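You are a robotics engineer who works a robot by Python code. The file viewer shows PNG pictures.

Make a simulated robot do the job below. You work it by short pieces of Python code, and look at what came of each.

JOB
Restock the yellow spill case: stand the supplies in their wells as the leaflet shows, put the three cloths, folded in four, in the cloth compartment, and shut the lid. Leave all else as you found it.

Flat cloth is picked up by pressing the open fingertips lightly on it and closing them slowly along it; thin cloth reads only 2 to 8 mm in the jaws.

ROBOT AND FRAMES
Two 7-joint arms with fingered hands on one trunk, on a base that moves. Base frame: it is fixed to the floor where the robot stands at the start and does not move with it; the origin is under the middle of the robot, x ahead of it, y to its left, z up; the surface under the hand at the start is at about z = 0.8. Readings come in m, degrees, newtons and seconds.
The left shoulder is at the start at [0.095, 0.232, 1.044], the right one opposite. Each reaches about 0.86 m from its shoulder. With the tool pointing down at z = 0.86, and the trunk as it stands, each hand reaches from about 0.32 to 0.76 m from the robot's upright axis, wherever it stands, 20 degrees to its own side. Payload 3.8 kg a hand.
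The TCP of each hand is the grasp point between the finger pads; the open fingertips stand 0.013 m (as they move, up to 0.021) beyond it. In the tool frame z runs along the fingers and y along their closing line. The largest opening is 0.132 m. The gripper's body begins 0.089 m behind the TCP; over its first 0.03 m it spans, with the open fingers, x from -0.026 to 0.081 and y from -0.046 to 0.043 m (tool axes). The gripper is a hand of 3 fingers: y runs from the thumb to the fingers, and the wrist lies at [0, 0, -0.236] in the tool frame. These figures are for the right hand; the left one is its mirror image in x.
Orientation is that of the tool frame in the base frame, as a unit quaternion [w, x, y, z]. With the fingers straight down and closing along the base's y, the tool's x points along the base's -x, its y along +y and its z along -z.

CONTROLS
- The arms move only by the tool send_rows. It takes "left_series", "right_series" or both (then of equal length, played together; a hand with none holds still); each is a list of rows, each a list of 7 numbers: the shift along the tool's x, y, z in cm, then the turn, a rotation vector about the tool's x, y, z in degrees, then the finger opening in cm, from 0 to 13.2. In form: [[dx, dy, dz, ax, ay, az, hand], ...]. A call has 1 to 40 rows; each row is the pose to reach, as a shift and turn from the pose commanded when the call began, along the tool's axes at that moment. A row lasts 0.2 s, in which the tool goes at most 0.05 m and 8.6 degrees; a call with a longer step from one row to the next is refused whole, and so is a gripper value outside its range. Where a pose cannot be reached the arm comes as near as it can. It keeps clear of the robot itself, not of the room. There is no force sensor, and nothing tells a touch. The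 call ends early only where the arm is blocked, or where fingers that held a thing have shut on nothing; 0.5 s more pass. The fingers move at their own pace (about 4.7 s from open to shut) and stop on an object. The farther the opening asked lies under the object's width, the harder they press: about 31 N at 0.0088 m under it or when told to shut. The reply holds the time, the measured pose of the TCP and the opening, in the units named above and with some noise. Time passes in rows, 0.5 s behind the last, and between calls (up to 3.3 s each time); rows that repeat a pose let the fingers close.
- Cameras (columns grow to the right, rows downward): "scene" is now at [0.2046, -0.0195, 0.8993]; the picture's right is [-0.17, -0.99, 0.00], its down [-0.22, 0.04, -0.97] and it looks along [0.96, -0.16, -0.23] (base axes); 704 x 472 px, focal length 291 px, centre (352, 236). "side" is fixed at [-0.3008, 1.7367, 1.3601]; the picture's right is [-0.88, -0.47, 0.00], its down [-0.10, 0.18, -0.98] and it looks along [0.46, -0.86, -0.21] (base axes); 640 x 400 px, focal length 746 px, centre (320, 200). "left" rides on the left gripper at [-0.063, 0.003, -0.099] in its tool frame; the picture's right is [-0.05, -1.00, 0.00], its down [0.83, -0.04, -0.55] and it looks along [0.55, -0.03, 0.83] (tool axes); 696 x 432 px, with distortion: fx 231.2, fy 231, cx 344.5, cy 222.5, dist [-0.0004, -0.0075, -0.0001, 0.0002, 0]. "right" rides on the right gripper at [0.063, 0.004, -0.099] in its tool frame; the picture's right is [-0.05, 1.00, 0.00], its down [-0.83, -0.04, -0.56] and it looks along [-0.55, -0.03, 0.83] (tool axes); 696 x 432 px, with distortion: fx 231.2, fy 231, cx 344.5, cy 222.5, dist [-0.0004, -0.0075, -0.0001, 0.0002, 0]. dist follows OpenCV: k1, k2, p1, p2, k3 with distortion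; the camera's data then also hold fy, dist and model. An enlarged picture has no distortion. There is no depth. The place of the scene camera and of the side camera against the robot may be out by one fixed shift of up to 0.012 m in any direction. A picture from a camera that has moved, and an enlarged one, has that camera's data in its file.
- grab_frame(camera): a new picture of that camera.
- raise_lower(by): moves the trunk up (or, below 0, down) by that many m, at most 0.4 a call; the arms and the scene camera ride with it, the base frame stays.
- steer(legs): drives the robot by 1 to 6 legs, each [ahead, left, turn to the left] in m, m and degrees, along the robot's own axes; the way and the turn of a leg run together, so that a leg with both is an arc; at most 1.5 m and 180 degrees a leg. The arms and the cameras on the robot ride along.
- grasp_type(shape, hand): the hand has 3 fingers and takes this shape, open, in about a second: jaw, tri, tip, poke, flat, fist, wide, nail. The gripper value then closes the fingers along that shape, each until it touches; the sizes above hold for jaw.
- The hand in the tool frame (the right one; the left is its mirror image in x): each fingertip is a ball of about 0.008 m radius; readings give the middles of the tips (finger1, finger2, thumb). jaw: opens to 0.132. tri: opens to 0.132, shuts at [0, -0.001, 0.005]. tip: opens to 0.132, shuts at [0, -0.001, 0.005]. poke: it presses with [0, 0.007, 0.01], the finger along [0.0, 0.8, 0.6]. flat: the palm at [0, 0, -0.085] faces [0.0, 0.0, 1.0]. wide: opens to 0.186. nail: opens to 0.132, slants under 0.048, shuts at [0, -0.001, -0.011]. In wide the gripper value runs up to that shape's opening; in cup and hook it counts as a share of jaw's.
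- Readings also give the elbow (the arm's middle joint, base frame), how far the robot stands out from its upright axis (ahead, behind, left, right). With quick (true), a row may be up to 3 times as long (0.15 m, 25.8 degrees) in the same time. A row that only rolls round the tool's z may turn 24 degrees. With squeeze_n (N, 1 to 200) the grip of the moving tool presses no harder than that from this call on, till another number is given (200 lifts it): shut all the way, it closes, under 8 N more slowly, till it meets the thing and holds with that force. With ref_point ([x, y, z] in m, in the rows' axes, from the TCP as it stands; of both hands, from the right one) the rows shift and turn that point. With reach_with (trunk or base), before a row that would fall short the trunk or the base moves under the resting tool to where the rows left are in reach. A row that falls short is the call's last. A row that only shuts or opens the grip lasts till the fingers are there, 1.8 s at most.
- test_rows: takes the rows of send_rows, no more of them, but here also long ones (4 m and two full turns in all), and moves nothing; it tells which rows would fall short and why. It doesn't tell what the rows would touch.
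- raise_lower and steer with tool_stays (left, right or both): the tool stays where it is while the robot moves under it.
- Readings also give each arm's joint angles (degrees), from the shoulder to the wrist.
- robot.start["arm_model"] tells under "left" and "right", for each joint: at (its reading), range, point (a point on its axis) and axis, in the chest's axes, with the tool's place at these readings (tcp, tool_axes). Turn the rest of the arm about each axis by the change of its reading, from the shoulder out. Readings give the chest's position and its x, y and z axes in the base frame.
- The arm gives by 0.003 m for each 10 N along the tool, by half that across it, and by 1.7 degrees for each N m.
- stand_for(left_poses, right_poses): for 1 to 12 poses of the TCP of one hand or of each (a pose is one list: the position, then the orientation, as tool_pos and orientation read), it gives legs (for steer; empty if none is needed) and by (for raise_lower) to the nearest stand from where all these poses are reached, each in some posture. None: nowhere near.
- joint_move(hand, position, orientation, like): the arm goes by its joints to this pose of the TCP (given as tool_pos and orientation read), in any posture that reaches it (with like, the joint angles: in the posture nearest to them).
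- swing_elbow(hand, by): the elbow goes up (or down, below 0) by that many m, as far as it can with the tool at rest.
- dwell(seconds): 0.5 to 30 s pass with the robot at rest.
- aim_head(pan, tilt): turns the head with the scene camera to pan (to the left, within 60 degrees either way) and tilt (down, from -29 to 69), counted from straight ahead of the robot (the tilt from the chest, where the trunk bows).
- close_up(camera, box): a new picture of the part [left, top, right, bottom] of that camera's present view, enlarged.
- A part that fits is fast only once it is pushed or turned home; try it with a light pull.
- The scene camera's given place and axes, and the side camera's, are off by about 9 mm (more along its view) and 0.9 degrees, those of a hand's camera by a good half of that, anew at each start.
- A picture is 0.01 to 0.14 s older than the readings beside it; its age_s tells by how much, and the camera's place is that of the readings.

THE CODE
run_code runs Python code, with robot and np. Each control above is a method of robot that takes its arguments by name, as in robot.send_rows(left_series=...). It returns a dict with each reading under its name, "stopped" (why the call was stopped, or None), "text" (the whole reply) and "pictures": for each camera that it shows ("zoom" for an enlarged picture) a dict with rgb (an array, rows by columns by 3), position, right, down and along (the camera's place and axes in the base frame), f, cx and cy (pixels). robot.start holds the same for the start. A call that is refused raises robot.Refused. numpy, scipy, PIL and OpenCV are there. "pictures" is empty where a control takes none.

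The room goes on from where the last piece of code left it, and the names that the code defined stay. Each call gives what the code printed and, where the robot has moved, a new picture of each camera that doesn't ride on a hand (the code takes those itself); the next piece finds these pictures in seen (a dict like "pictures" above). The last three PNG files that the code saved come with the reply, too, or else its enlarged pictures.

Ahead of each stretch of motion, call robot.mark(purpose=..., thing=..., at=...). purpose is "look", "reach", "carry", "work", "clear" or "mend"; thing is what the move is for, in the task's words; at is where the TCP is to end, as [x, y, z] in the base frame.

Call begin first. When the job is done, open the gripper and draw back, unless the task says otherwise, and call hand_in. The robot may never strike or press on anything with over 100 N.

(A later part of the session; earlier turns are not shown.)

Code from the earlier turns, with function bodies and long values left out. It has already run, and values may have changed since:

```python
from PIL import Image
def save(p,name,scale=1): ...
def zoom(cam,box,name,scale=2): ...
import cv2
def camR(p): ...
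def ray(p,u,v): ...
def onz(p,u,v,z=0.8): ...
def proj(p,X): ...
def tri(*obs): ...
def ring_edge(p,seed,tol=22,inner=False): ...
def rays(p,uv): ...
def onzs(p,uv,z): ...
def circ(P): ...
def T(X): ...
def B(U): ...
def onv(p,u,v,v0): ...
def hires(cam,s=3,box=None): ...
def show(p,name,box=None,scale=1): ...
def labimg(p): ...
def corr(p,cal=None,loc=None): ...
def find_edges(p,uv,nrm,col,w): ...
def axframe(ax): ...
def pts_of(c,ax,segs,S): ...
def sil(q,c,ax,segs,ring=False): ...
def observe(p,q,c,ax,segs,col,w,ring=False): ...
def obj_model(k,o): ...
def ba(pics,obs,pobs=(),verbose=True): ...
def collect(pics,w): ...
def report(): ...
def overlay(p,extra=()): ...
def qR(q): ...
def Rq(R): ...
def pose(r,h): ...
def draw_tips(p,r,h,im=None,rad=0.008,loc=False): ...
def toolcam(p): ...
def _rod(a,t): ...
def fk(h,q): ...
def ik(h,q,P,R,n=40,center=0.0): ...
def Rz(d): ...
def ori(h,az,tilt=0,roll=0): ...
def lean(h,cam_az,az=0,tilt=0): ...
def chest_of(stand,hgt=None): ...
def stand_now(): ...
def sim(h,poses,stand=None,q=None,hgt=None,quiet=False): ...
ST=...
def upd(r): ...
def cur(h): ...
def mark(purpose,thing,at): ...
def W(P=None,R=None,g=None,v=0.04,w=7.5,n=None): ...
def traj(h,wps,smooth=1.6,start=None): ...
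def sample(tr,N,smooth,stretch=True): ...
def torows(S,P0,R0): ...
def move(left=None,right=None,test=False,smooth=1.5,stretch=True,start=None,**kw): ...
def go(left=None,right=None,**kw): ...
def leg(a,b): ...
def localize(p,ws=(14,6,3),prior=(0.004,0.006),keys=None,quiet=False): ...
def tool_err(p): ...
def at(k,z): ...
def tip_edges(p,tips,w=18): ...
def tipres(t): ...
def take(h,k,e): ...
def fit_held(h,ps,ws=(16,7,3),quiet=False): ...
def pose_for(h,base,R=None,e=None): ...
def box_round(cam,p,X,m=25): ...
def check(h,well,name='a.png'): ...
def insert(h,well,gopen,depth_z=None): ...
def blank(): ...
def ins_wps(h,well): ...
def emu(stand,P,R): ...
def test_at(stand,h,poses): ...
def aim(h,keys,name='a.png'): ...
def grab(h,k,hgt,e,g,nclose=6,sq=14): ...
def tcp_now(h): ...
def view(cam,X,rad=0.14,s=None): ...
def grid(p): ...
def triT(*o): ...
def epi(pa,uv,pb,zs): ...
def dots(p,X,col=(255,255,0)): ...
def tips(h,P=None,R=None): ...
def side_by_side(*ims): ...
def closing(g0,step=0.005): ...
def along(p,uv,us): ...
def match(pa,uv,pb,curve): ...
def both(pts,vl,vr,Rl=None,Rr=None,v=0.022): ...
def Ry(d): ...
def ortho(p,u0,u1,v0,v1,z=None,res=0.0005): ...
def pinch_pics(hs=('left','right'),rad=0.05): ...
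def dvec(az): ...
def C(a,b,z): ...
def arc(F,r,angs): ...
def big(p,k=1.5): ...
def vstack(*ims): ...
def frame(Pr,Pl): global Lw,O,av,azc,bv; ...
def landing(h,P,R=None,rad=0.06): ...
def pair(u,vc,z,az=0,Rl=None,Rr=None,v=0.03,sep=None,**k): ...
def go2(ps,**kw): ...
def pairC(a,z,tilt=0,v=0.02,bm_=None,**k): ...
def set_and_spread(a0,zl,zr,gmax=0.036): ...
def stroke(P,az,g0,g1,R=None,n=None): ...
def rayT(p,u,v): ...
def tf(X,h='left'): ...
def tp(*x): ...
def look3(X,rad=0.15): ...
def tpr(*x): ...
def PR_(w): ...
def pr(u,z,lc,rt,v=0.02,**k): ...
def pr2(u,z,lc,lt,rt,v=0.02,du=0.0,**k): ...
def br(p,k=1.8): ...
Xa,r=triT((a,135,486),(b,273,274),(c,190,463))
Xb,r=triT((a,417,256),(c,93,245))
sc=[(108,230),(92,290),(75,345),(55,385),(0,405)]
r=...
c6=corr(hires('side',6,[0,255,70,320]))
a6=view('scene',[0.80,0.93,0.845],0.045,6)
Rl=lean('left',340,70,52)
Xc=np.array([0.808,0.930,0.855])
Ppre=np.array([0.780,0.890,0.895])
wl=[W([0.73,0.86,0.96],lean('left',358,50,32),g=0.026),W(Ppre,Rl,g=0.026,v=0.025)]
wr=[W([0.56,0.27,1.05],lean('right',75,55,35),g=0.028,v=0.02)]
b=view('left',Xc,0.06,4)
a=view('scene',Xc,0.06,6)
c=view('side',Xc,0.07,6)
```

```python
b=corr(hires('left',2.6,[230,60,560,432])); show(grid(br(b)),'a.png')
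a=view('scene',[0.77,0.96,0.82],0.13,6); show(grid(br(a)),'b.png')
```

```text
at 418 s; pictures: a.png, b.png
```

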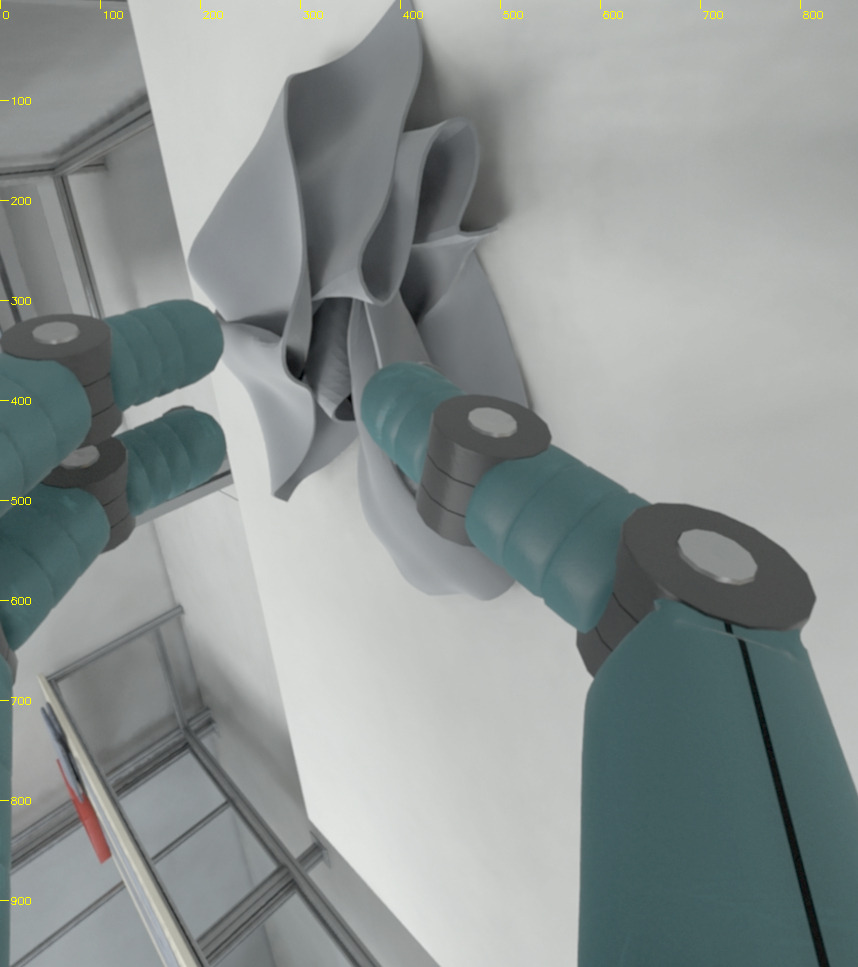

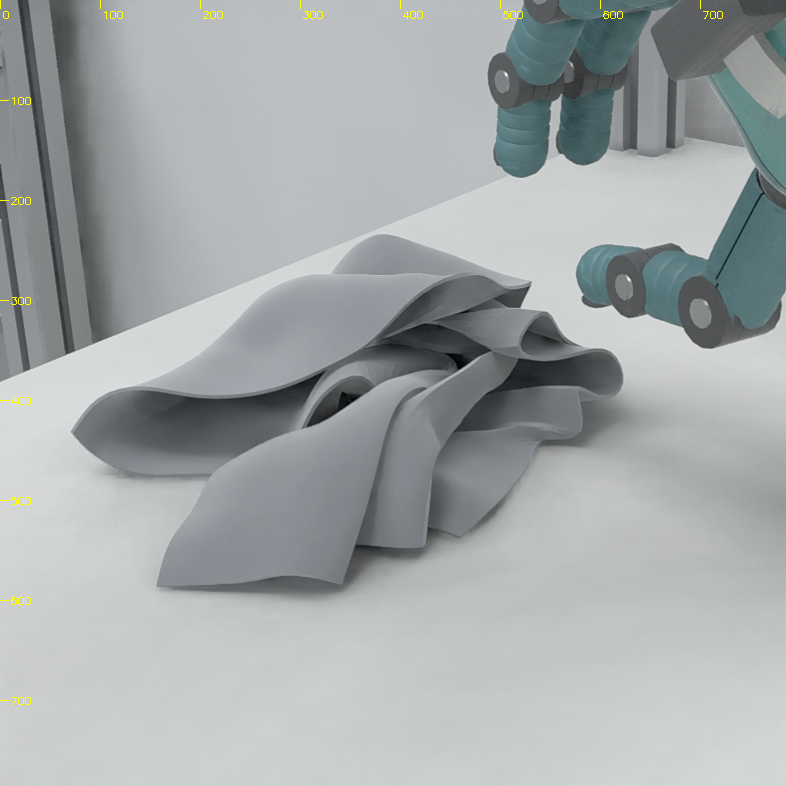

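```python
b=corr(hires('left',3,[300,20,460,240])); show(grid(br(b)),'a.png')
print(T(b['position']))
for X in [(0.8062,0.9295,0.8536),(0.7932,0.9341,0.8589),(0.781,0.9389,0.8627),(0.7694,0.9461,0.8591)]:
    print(proj(b,B(np.array(X))).round())
```

```text
[0.8119 0.8003 0.9542]
[[152. 403.]]
[[131. 466.]]
[[116. 520.]]
[[120. 559.]]
at 418 s; pictures: a.png
```

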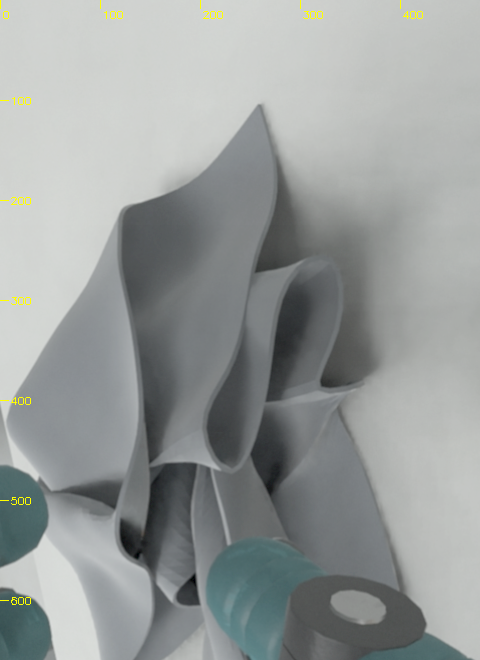

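```python
for uv in [(259,103),(200,178),(122,207),(127,290),(137,380)]:
    print(uv,[T(onz(b,*uv,z)).round(3).tolist() for z in (0.807,0.825,0.845)])
a=view('scene',[0.83,0.95,0.83],0.07,6)
sil=[ (x,y) for x,y in [(0,0)]]
pts=[T(onz(b,122,207,z)) for z in np.arange(0.81,0.865,0.005)]+[T(onz(b,259,103,z)) for z in (0.807,0.82)]
im=br(a)['rgb'].copy()
for X in pts: u_,v_=proj(a,B(X))[0]; cv2.circle(im,(int(u_),int(v_)),2,(255,0,0),-1)
show(im,'a.png',scale=2)
```

```text
(259, 103) [[0.868, 0.931, 0.807], [0.861, 0.915, 0.825], [0.853, 0.897, 0.845]]
(200, 178) [[0.859, 0.953, 0.807], [0.853, 0.935, 0.825], [0.847, 0.914, 0.845]]
(122, 207) [[0.862, 0.989, 0.807], [0.856, 0.965, 0.825], [0.849, 0.94, 0.845]]
(127, 290) [[0.839, 0.993, 0.807], [0.836, 0.969, 0.825], [0.832, 0.943, 0.845]]
(137, 380) [[0.812, 0.995, 0.807], [0.812, 0.971, 0.825], [0.812, 0.945, 0.845]]
at 418 s; pictures: a.png
```

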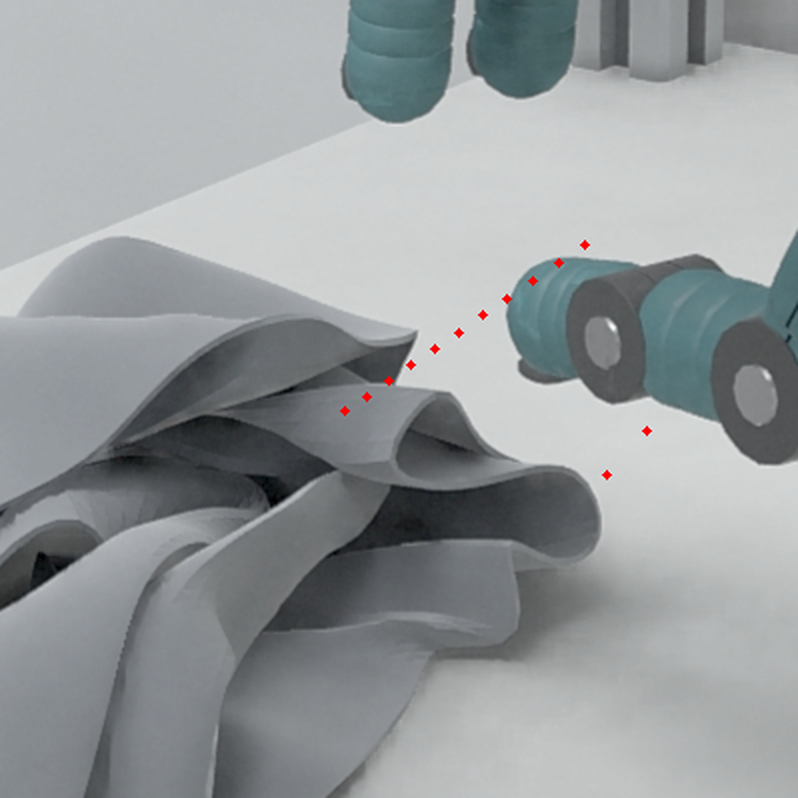

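```python
ec=[(417,332),(385,338),(350,330),(305,318),(260,328),(200,370)]
for uv in [(122,207),(122,250),(127,290),(134,340),(138,400),(130,460),(117,520)]:
    X,r=match(b,uv,a,ec); print(uv,X.round(4),np.round(r,4),tf(X).round(4))
for az in (60,66,72):
    R_=lean('left',az-90,az,55); print(az,end=' '); move(left=[W([0.81,0.91,0.865],R_),W([0.825,0.955,0.85],R_)],test=True)
```

```text
(122, 207) [0.8563 0.9575 0.7954] [0.0283 0.0283] [-0.0486 -0.0241  0.1327]
(122, 250) [0.8435 0.9491 0.8035] [0.0289 0.0289] [-0.0393 -0.0252  0.1181]
(127, 290) [0.8325 0.9418 0.8098] [0.0288 0.0288] [-0.0314 -0.0267  0.1059]
(134, 340) [0.8195 0.9333 0.8169] [0.0286 0.0286] [-0.0221 -0.0287  0.0917]
(138, 400) [0.8052 0.9239 0.8255] [0.0288 0.0288] [-0.0118 -0.0303  0.0756]
(130, 460) [0.7922 0.9155 0.835 ] [0.0305 0.0305] [-0.0025 -0.0304  0.0601]
(117, 520) [0.7804 0.9078 0.8443] [0.0325 0.0325] [ 0.006  -0.03    0.0455]
60 5 rows: every row is in reach
66 4 rows: every row is in reach
72 4 rows: every row is in reach
at 418 s; pictures: scene, side
```

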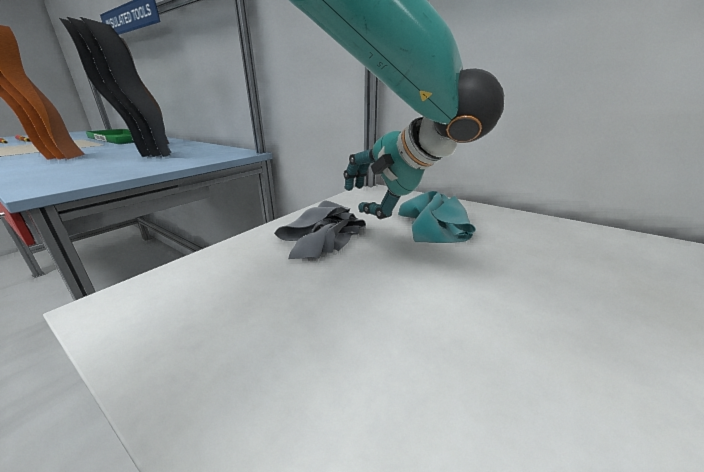

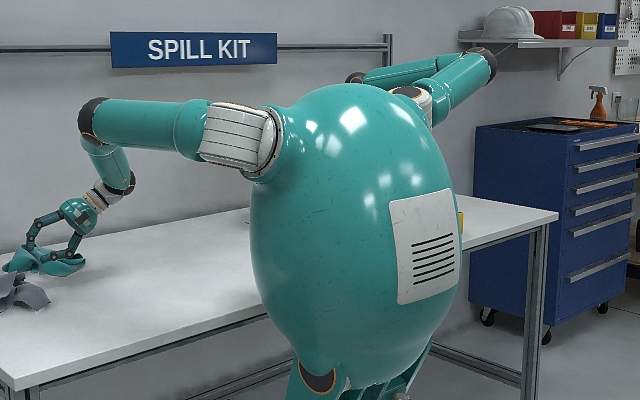

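```python
ec2=[(x/2,y/2) for x,y in ec]
for uv in [(122,207),(122,250),(127,290),(134,340),(138,400),(130,460),(117,520)]:
    X,r=match(b,uv,a,ec2); print(uv,X.round(4),np.round(r,4),tf(X).round(4))
```

```text
(122, 207) [0.854  0.9616 0.8309] [0.0022 0.0022] [-0.045   0.0058  0.1134]
(122, 250) [0.8428 0.9546 0.8369] [0.0009 0.0009] [-0.0369  0.0042  0.1015]
(127, 290) [0.8326 0.9478 0.8419] [0.0004 0.0004] [-0.0296  0.0021  0.0906]
(134, 340) [0.8207 0.9407 0.8472] [0. 0.] [-0.0207 -0.0003  0.0789]
(138, 400) [0.8072 0.9373 0.8514] [0. 0.] [-0.0092 -0.0018  0.0702]
(130, 460) [0.7943 0.9361 0.8574] [0.0001 0.0001] [ 0.0026 -0.0004  0.0622]
(117, 520) [0.7802 0.9416 0.8605] [0.0001 0.0001] [0.0176 0.0023 0.0606]
at 418 s; pictures: none, as the robot has not moved
```

```python
Rl=lean('left',345,75,47); Xp=np.array([0.815,0.960,0.852]); Pg=Xp-0.004*Rl[:,2]
mark('reach','grey cloth',Pg)
go(left=[W(Pg-0.04*dvec(75)+[0,0,0.014],Rl,g=0.026,v=0.014),W(Pg-0.022*dvec(75)+[0,0,0.002],Rl,v=0.008),W(Pg,Rl,v=0.007)],smooth=0.7)
b=view('left',Pg,0.05,4); a=view('scene',Pg,0.06,6)
show(side_by_side(grid(br(b)),grid(br(a))),'a.png')
```

```text
left 10 rows, at [0.8147 0.9573 0.8537] off mm [ 0.4  0.2 -1. ] deg 0.2 open 0.0258 [88.4, 32.3, -112.2, 40.4, -109.0, 73.0, -65.6]
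at 420 s; pictures: scene, side, a.png
```

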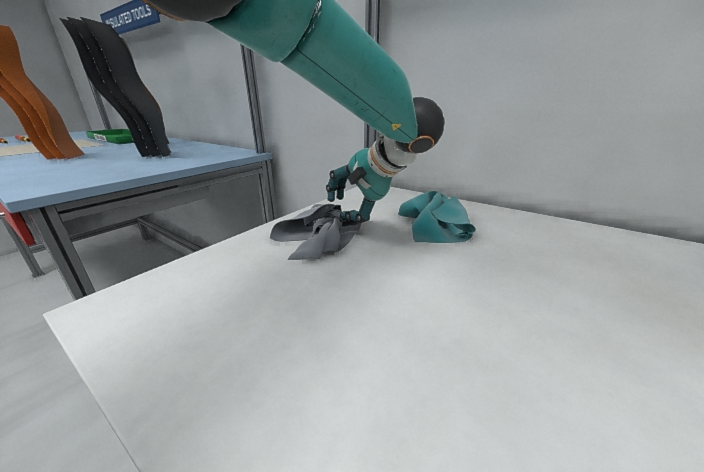

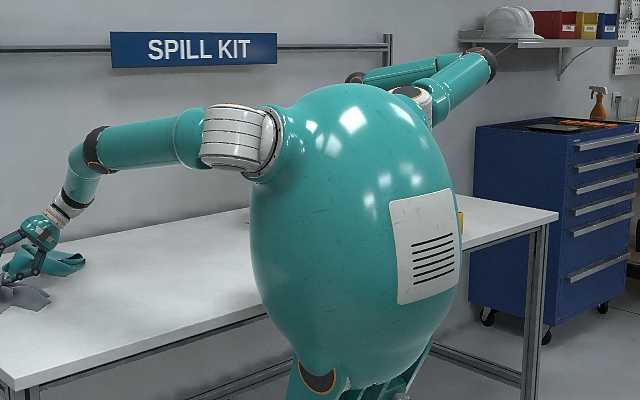

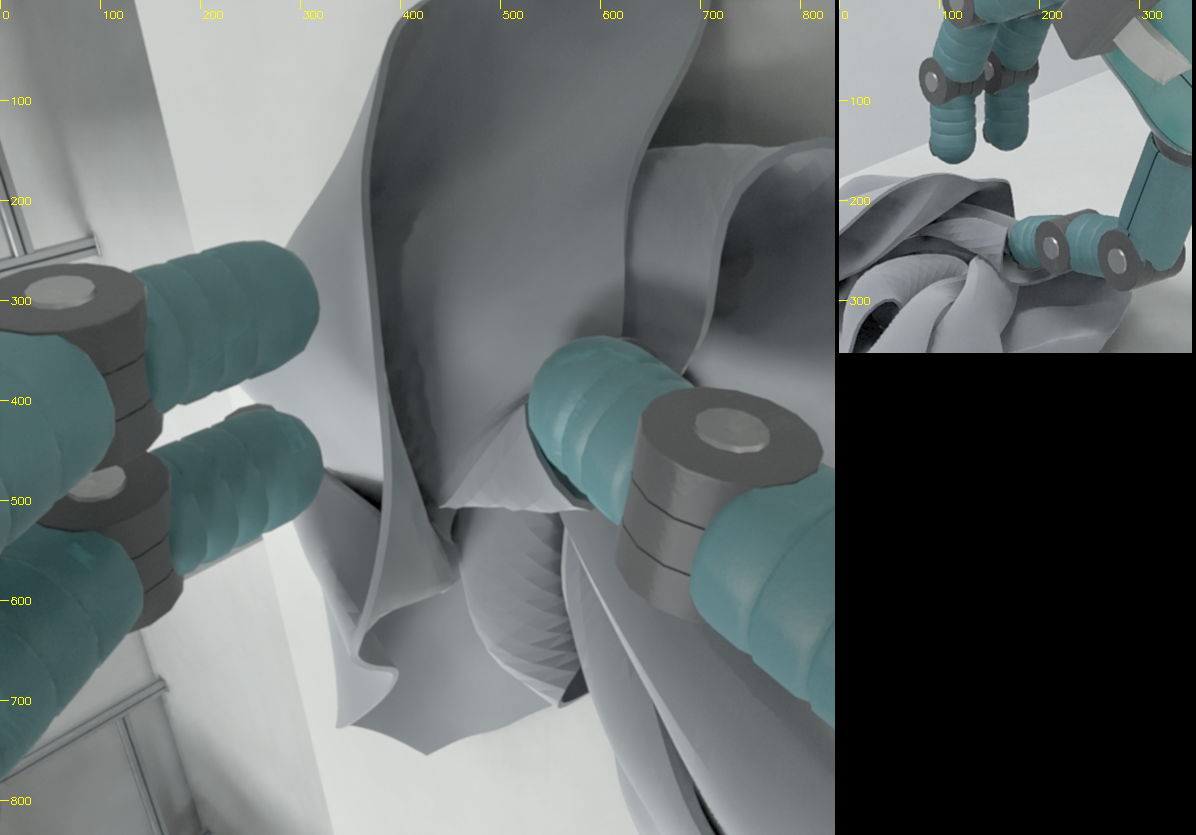

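```python
a=view('scene',[0.82,0.97,0.84],0.05,6)
b2=corr(hires('left',3,[280,40,480,300]))
show(side_by_side(grid(br(b2)),np.asarray(Image.fromarray(grid(br(a))).resize((a['rgb'].shape[1]*2,a['rgb'].shape[0]*2),Image.LANCZOS))),'a.png')
```

```text
at 420 s; pictures: a.png
```

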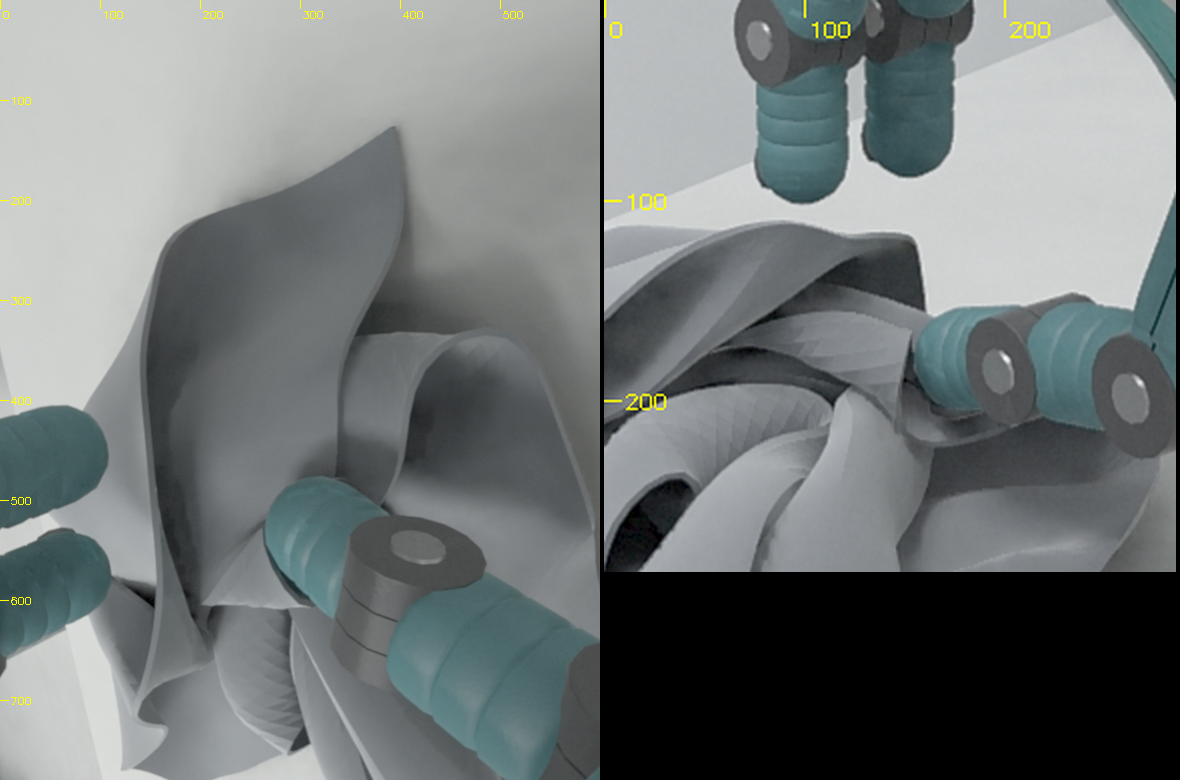

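```python
ec2=[(161,155),(158,135),(153,119),(120,117),(85,110),(50,125),(20,145),(0,160)]
for uv in [(180,232),(155,280),(145,350),(150,430),(157,500),(160,570),(150,660)]:
    X,r=match(b2,uv,a,ec2); print(uv,X.round(4),np.round(r,4),tf(X).round(4))
for uv in [(340,400),(360,320),(400,230),(395,126)]:
    print(uv,[T(onz(b2,*uv,z)).round(3).tolist() for z in (0.807,0.82,0.835)])
print(tips('left').round(4))
```

```text
(180, 232) [0.8597 0.9913 0.8175] [0.0012 0.0012] [-0.0345  0.004   0.0574]
(155, 280) [0.8519 0.9873 0.8275] [0.0001 0.0001] [-0.0281  0.0072  0.0462]
(145, 350) [0.8407 0.9803 0.838 ] [0.0001 0.0001] [-0.0191  0.0083  0.0319]
(150, 430) [0.8285 0.9722 0.8461] [0.0001 0.0001] [-0.0094  0.0067  0.0183]
(157, 500) [0.8173 0.9686 0.8501] [0.0001 0.0001] [0.0004 0.0053 0.0109]
(160, 570) [0.8065 0.9653 0.8544] [0. 0.] [0.01   0.0043 0.0035]
(150, 660) [0.7919 0.9641 0.8605] [0.0002 0.0002] [ 0.0237  0.0054 -0.0042]
(340, 400) [[0.825, 0.961, 0.807], [0.828, 0.951, 0.82], [0.832, 0.94, 0.835]]
(360, 320) [[0.84, 0.955, 0.807], [0.842, 0.946, 0.82], [0.844, 0.935, 0.835]]
(400, 230) [[0.854, 0.947, 0.807], [0.854, 0.938, 0.82], [0.854, 0.929, 0.835]]
(395, 126) [[0.869, 0.947, 0.807], [0.868, 0.939, 0.82], [0.866, 0.929, 0.835]]
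[[0.8302 0.9718 0.8656]
 [0.808  0.9779 0.8658]
 [0.8114 0.9455 0.8345]]
at 420 s; pictures: none, as the robot has not moved
```

```python
X=[0.69,0.96,0.815]
a=view('scene',X,0.06,6); c=view('side',X,0.06,6)
def up2(p,k=2): im=grid(br(p)); return np.asarray(Image.fromarray(im).resize((im.shape[1]*k,im.shape[0]*k),Image.LANCZOS))
show(side_by_side(up2(a),up2(c)),'a.png')
```

```text
at 420 s; pictures: a.png
```

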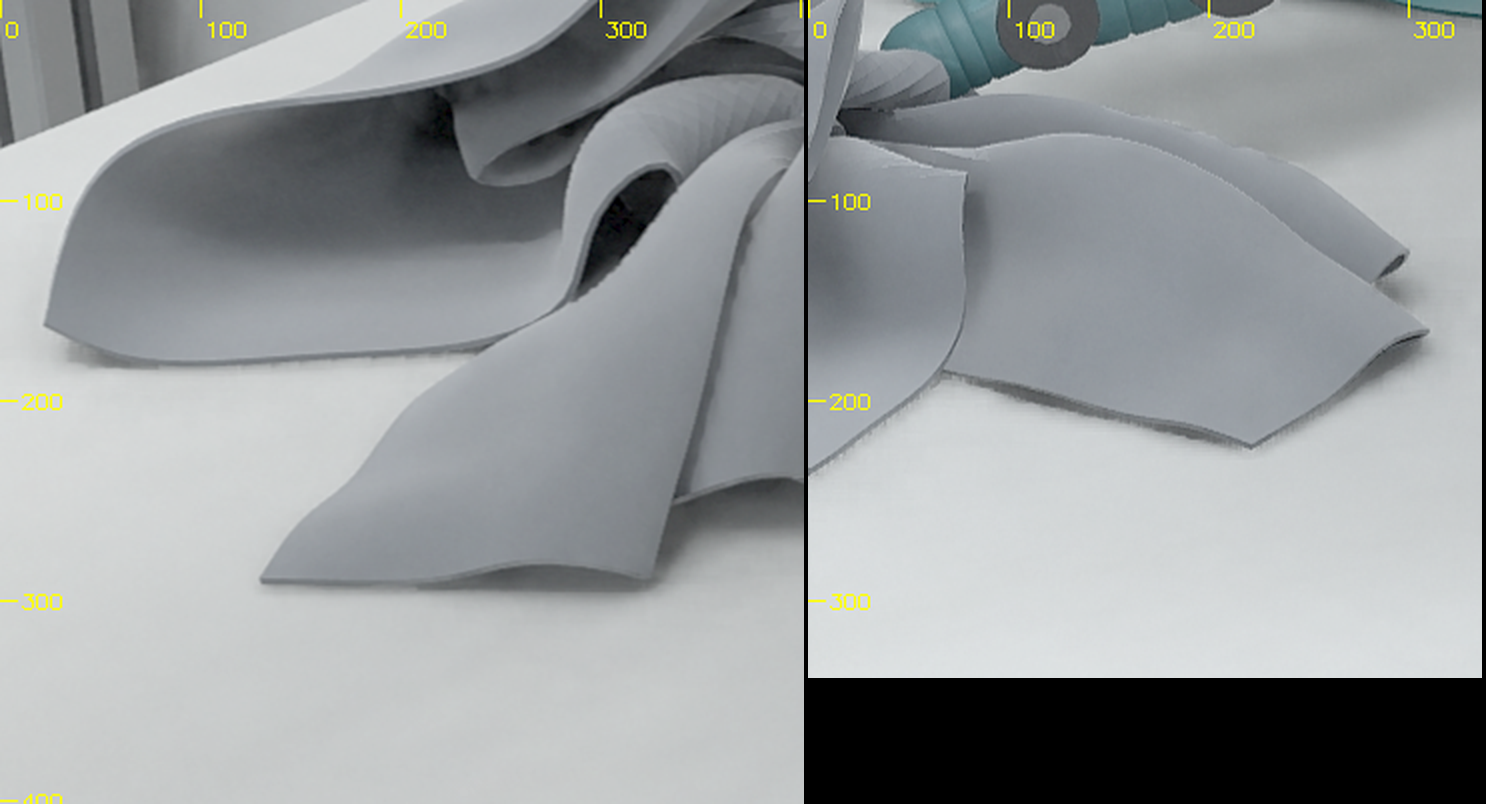

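```python
b3=corr(hires('left',5,[300,250,420,340]))
c3=corr(hires('side',6,[0,270,60,330]))
a=view('scene',[0.72,1.04,0.82],0.05,6)
show(side_by_side(up2(a),grid(br(b3))),'a.png'); show(up2(c3),'b.png')
```

```text
at 420 s; pictures: a.png, b.png
```

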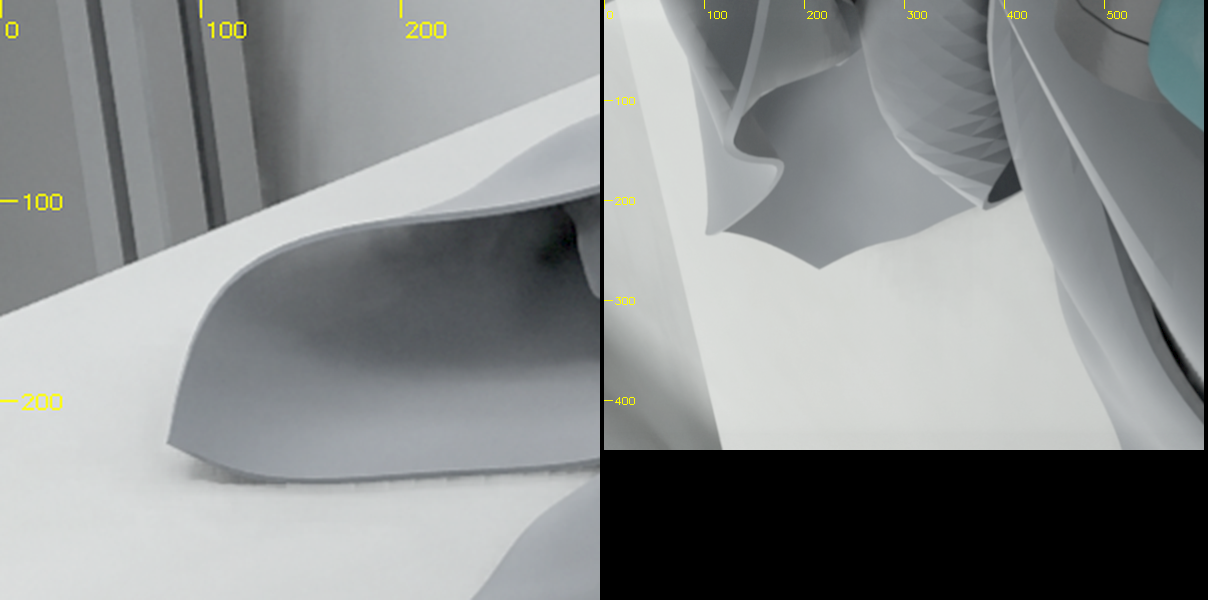

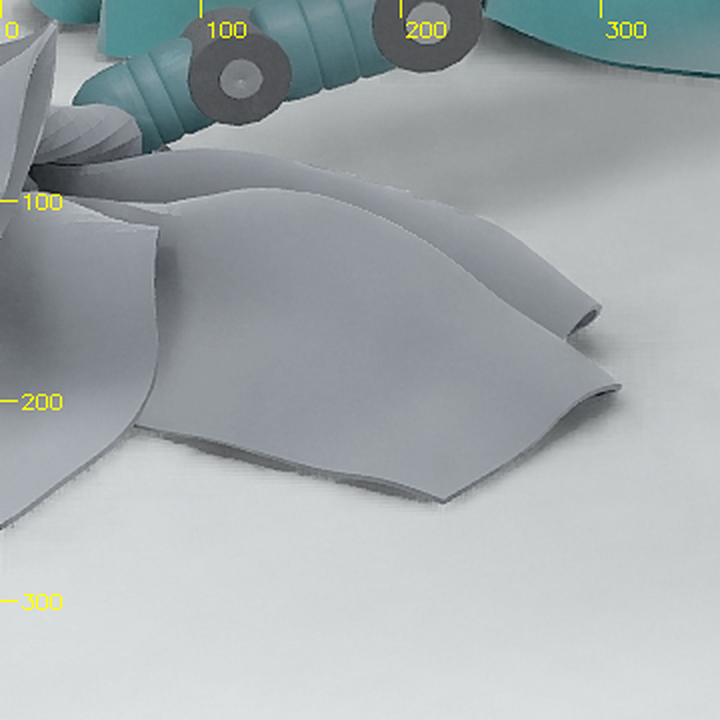

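```python
Xt,r=triT((a,84,221),(b3,216,268)); print('tip',Xt.round(4),np.round(r,4))
e1=[(216,268),(170,245),(125,232),(105,234),(150,205),(175,165)]
for uv in [(88,200),(95,172),(108,147),(130,127),(160,115),(200,109)]:
    X,r=match(a,uv,b3,e1); print('up edge',X.round(4),np.round(r,4))
e2=[(216,268),(255,250),(300,238),(340,220),(380,208)]
for uv in [(100,230),(125,239),(160,241),(220,238),(290,233)]:
    X,r=match(a,uv,b3,e2); print('low edge',X.round(4),np.round(r,4))
```

```text
tip [0.6851 1.0343 0.8095] [0.0001 0.0001]
up edge [0.6905 1.0378 0.8139] [0. 0.]
up edge [0.6971 1.0409 0.8205] [0.0001 0.0001]
up edge [0.7033 1.0405 0.8272] [0. 0.]
up edge [0.7094 1.0355 0.8327] [0.0005 0.0005]
up edge [0.716  1.0282 0.8365] [0.0004 0.0004]
up edge [0.7237 1.0178 0.8387] [0. 0.]
low edge [0.6877 1.0305 0.8064] [0. 0.]
low edge [0.692 1.024 0.803] [0.0001 0.0001]
low edge [0.6985 1.015  0.8022] [0.0001 0.0001]
low edge [0.7109 1.0008 0.8022] [0. 0.]
low edge [0.7245 0.9847 0.8053] [0.0027 0.0027]
at 420 s; pictures: none, as the robot has not moved
```

```python
Rl=lean('left',0,0,27); Xp=np.array([0.710,1.036,0.8185])
mark('reach','grey cloth corner',Xp)
Pc,Rc=cur('left')
wl=[W(Pc-0.02*dvec(75)+[0,0,0.012],Rc,v=0.012),W([0.775,0.945,0.915],lean('left',352,50,34),g=0.028,v=0.025),W([0.70,1.02,0.90],lean('left',0,5,27),v=0.025),W(Xp-0.055*Rl[:,2],Rl,v=0.015)]
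go(left=wl,smooth=1.0)
b=view('left',Xp,0.05,4); a=view('scene',Xp,0.05,6)
show(side_by_side(grid(br(b)),up2(a)),'a.png')
```

```text
left 14 rows, at [0.6853 1.0367 0.8673] off mm [ 0.3  0.7 -0.2] deg 0.2 open 0.0279 [84.0, 88.2, -105.5, 93.0, -93.2, 30.7, -61.8]
at 424 s; pictures: scene, side, a.png
```

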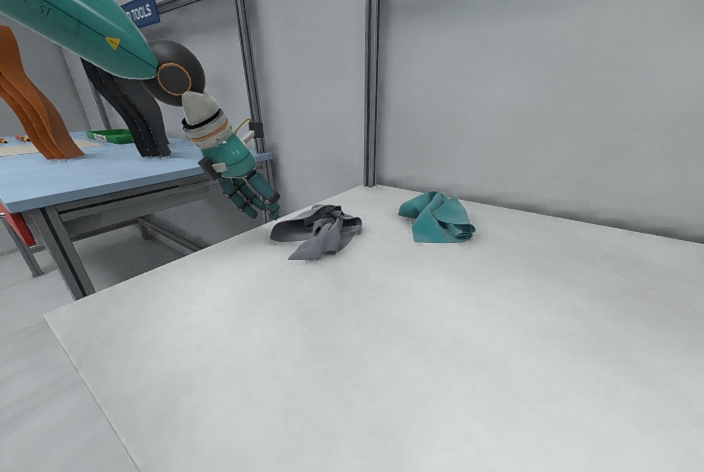

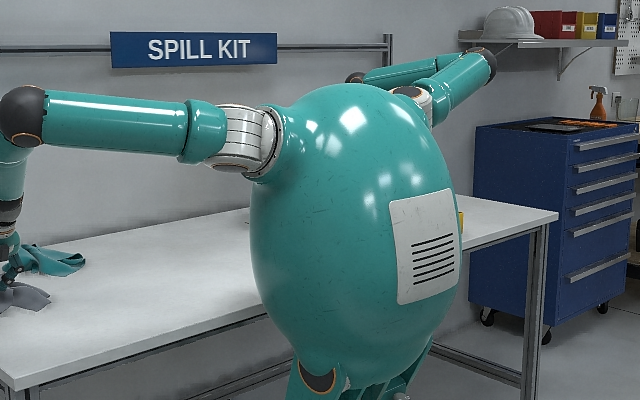

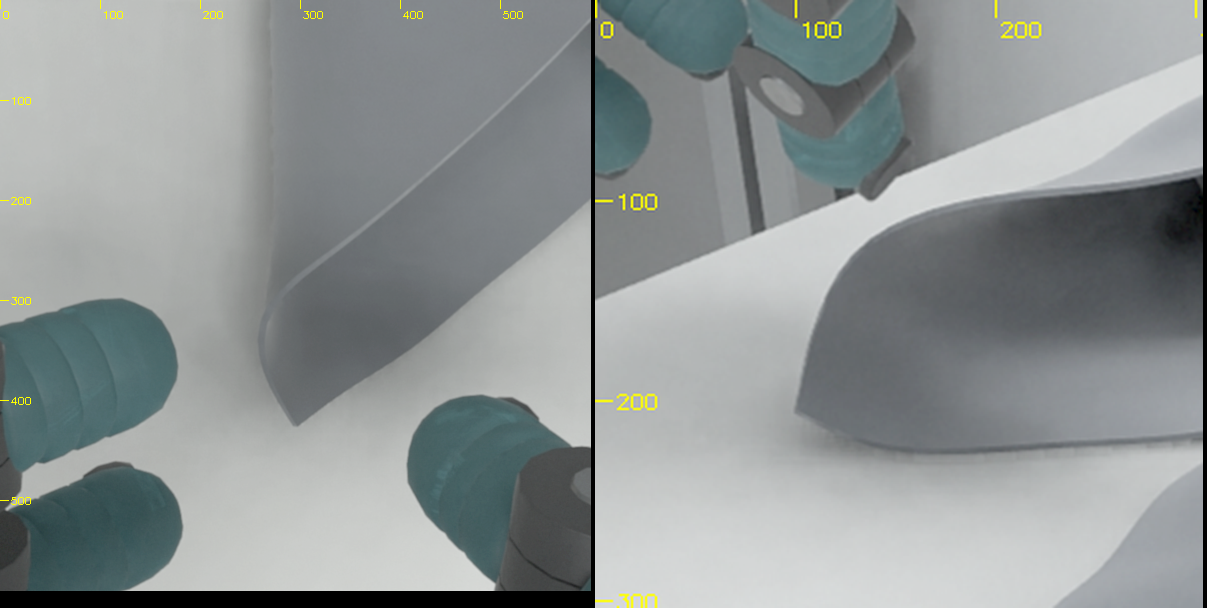

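```python
Xt,r=triT((a,100,205),(b,296,425)); print('tip',Xt.round(4),np.round(r,4)); print('tip on 0.811',T(onz(b,296,425,0.811)).round(4))
e1=[(296,425),(270,380),(262,340),(272,305),(300,275),(360,230),(450,150),(590,20)]
for uv in [(104,184),(111,156),(124,131),(146,113),(176,103),(216,96)]:
    X,r=match(a,uv,b,e1); print('up edge',X.round(4),np.round(r,4))
for uv in [(340,395),(415,347),(500,278)]: print('low',T(onz(b,*uv,0.805)).round(4))
for uv in [(272,250),(272,100),(272,10)]: print('wall',T(onz(b,*uv,0.82)).round(4))
print(tips('left',Xp-0.004*Rl[:,2],Rl).round(4))
```

```text
tip [0.6871 1.0356 0.8088] [0.0008 0.0008]
tip on 0.811 [0.6878 1.0352 0.811 ]
up edge [0.6889 1.0358 0.8154] [0. 0.]
up edge [0.6963 1.04   0.8214] [0.0001 0.0001]
up edge [0.7036 1.0409 0.8273] [0. 0.]
up edge [0.7104 1.037  0.8322] [0.0001 0.0001]
up edge [0.7167 1.0292 0.8354] [0.0002 0.0002]
up edge [0.7252 1.0196 0.8371] [0. 0.]
low [0.6933 1.0271 0.805 ]
low [0.7026 1.0136 0.805 ]
low [0.7156 0.9986 0.805 ]
wall [0.7172 1.0402 0.82  ]
wall [0.7411 1.0409 0.82  ]
wall [0.755  1.0413 0.82  ]
[[0.7208 1.0581 0.8227]
 [0.7    1.0582 0.8117]
 [0.71   1.0135 0.8184]]
at 424 s; pictures: none, as the robot has not moved
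```

```python
Xp=np.array([0.711,1.038,0.8185]); Pg=Xp-0.004*Rl[:,2]
go(left=[W(Pg-0.02*Rl[:,2]-[0.003,0,0],Rl,v=0.012),W(Pg,Rl,v=0.006)],smooth=0.6)
b0=view('left',Pg,0.04,3)
go(left=[W(g=0.015,n=1),W(g=0.006,n=1),W(g=0.0,n=3)],squeeze_n=25,smooth=0.3); print(ST['left_fingertips'])
b=view('left',Pg,0.04,3); a=view('scene',Xp,0.04,6)
show(side_by_side(br(b0)['rgb'],br(b)['rgb'],up2(a)),'a.png')
```

```text
left 7 rows, at [0.7086 1.0376 0.8224] off mm [-0.6 -0.4  0.3] deg 0.4 open 0.0279 [78.6, 80.5, -104.6, 83.5, -89.8, 26.2, -65.3]
left 6 rows, at [0.7083 1.0375 0.8229] off mm [-0.3 -0.1  0.5] deg 0.1 open 0.0 [78.7, 80.6, -104.6, 83.6, -89.8, 26.3, -65.2]
[[-0.0122, 0.0059, 0.0071], [0.0123, 0.0044, 0.0052], [0.0, -0.0061, 0.004]]
at 428 s; pictures: scene, side, a.png
```

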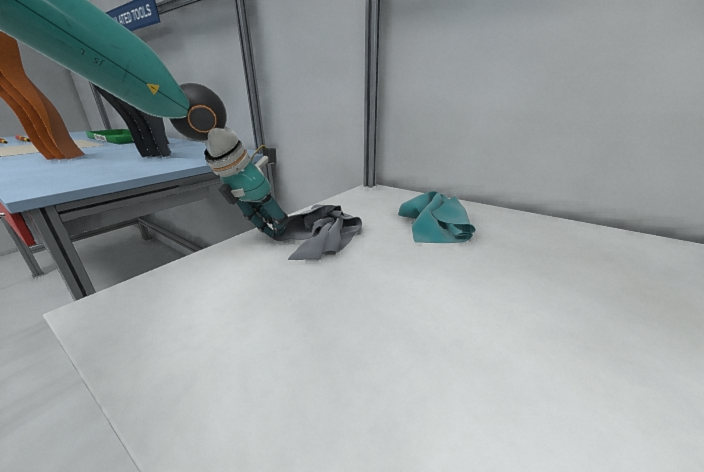

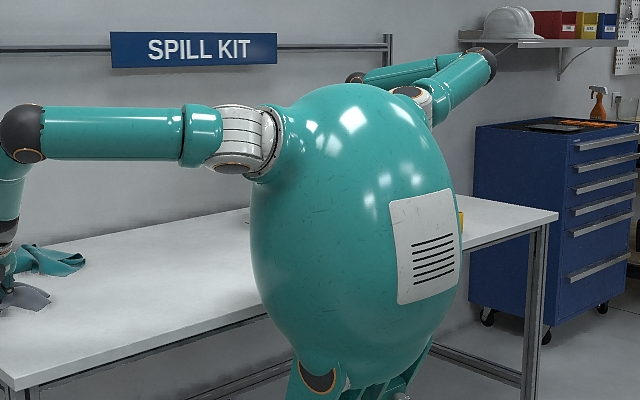

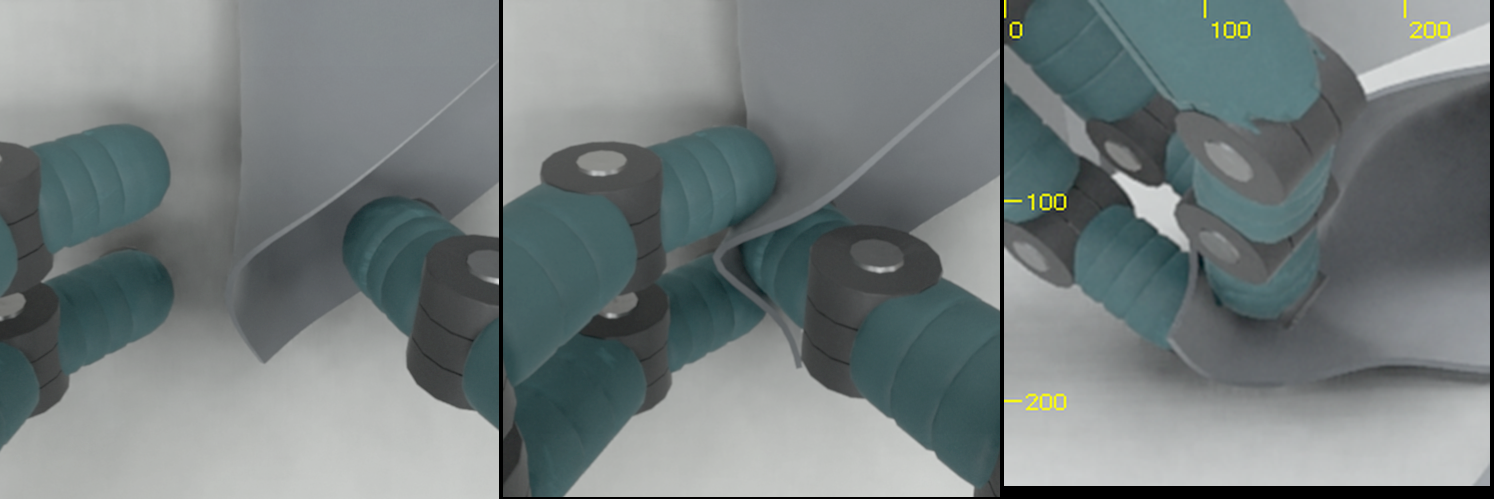

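```python
Ph=np.array([0.64,0.61,1.245])
mark('carry','grey cloth',Ph)
wl=[W([0.712,1.03,0.88],lean('left',2,0,22),v=0.02),W([0.71,0.97,1.05],lean('left',15,340,15),v=0.035),W([0.68,0.82,1.20],lean('left',35,300,18),v=0.035),W([0.65,0.67,1.245],lean('left',48,280,24),v=0.03),W(Ph,lean('left',52,275,26),v=0.012)]
wr=[W([0.565,0.37,1.07],lean('right',66,66,60),g=0.028,v=0.01)]
go(left=wl,right=wr)
upd(robot.aim_head(pan=3,tilt=14))
a,b,c=look3([0.64,0.61,1.02],0.19)
show(side_by_side(grid(br(a)),grid(br(b))),'a.png'); show(grid(br(c)),'b.png')
```

```text
left 27 rows, at [0.6395 0.6088 1.2442] off mm [-0.5 -1.2 -0.8] deg 0.4 open 0.0 [127.8, 57.7, -89.0, 80.7, -43.1, 79.5, 12.1]
right 27 rows, at [0.5655 0.3695 1.0703] off mm [ 0.5 -0.5  0.3] deg 0.4 open 0.0282 [104.2, 103.8, -107.5, 129.7, 157.7, -22.9, 18.2]
at 437 s; pictures: scene, side, a.png, b.png
```

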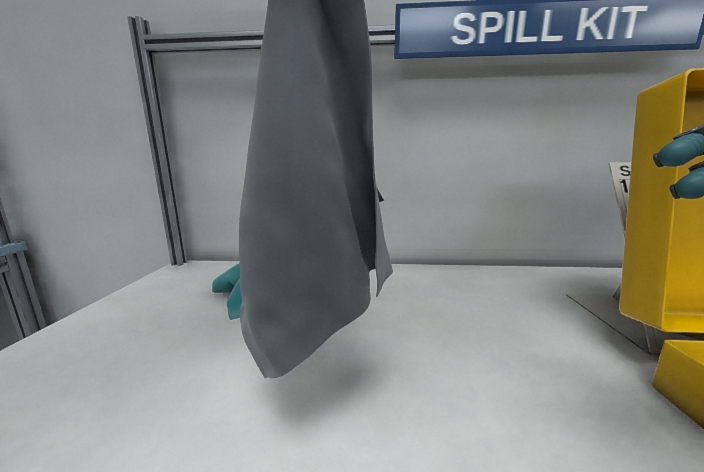

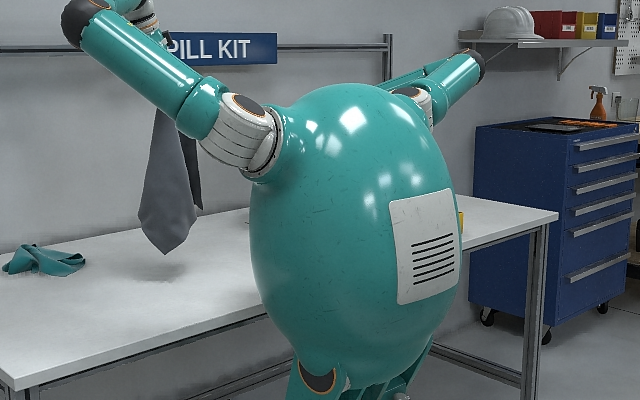

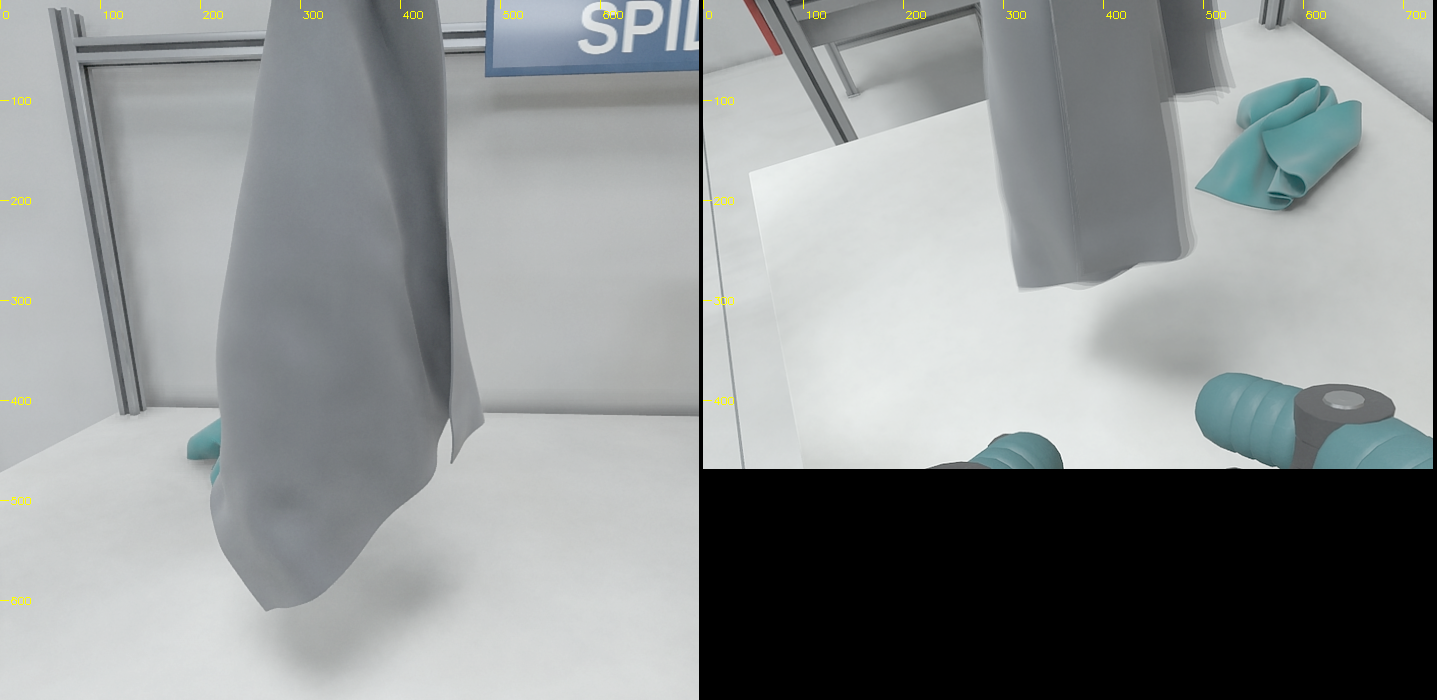

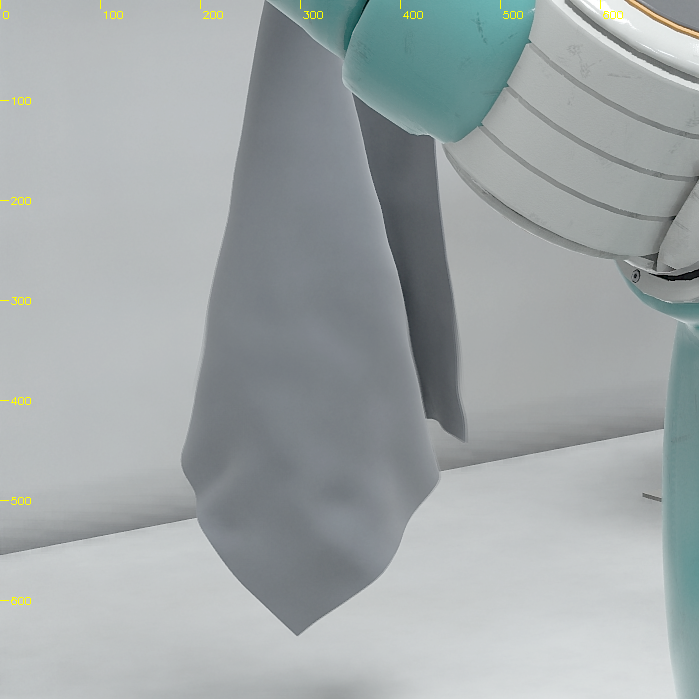

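```python
X=[0.60,0.53,0.97]
a=view('scene',X,0.07); b=view('right',X,0.08,4); c=view('side',X,0.07,6)
show(side_by_side(grid(br(a)),grid(br(b))),'a.png'); show(grid(br(c)),'b.png')
```

```text
at 441 s; pictures: a.png, b.png
```

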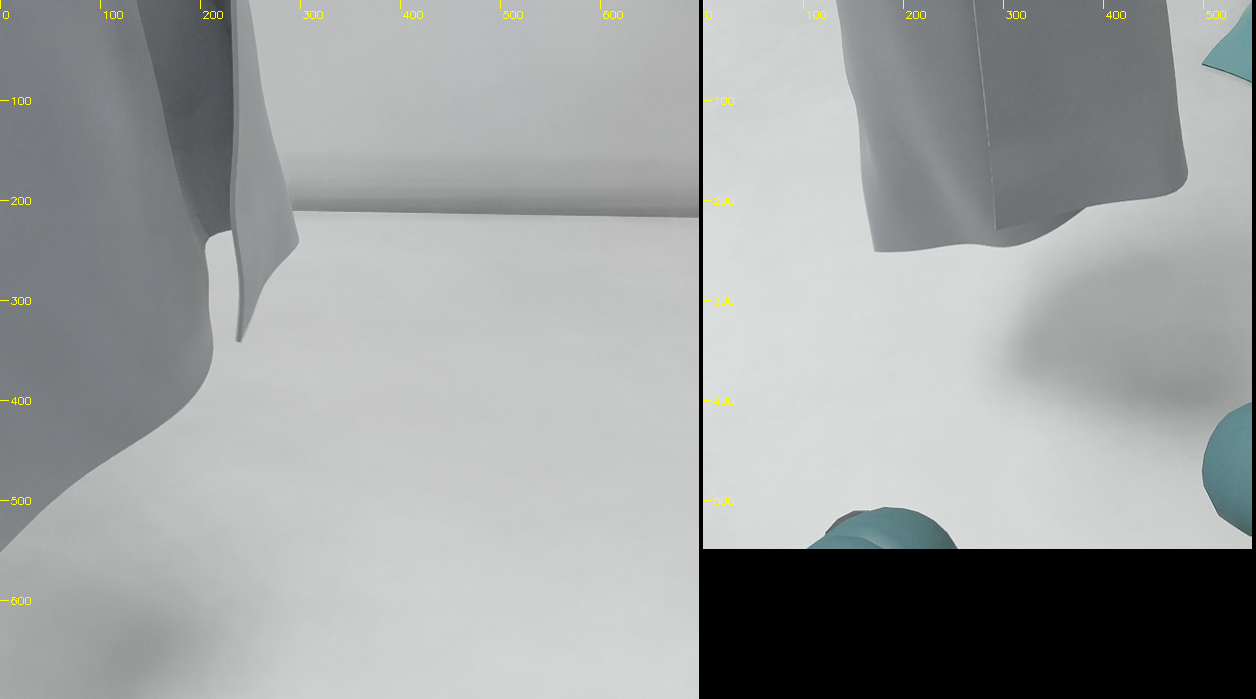

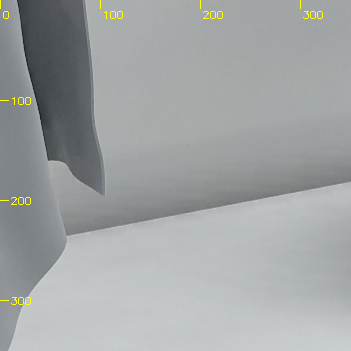

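```python
for bb_ in [(293,230),(172,251)]:
    X,r=triT((a,238,342),(b,*bb_),(c,104,195)); print(X.round(4),np.round(r,4))
X3,r=triT((a,238,342),(b,293,230),(c,104,195))
hb=[(293,230),(385,208),(460,196),(485,178)]
for uv in [(255,305),(272,275),(298,242)]:
    X,r=match(a,uv,b,hb); print('hem',X.round(4),np.round(r,4))
for uv in [(240,280),(234,190),(236,50)]:
    X,r=match(a,uv,b,[(293,230),(285,120),(272,0)]); print('edge',X.round(4),np.round(r,4))
hb=[(172,251),(220,250),(265,244),(300,247),(350,230),(385,208)]
for uv in [(213,345),(195,395),(120,450),(50,500),(207,240)]:
    X,r=match(a,uv,b,hb); print('body',X.round(4),np.round(r,4))
X,r=triT((b,172,251),(c,66,238)); print('body front',X.round(4),np.round(r,4))
```

```text
[0.6152 0.5525 0.9633] [0.0009 0.001  0.0012]
[0.5863 0.5601 0.9711] [0.0097 0.0105 0.0119]
hem [0.6313 0.5472 0.9648] [0.0001 0.0001]
hem [0.6446 0.5426 0.9665] [0.0001 0.0001]
hem [0.6605 0.5351 0.9687] [0. 0.]
edge [0.6152 0.5515 0.978 ] [0. 0.]
edge [0.6175 0.553  0.9976] [0.0002 0.0002]
edge [0.6189 0.5529 1.0271] [0. 0.]
body [0.6367 0.5566 0.9518] [0.0001 0.0001]
body [0.6206 0.5609 0.9478] [0. 0.]
body [0.6112 0.5772 0.9394] [0. 0.]
body [0.611  0.5929 0.9266] [0. 0.]
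body [0.6469 0.5537 0.9673] [0.008 0.008]
body front [0.5848 0.5869 0.951 ] [0.0083 0.0083]
at 441 s; pictures: none, as the robot has not moved
```

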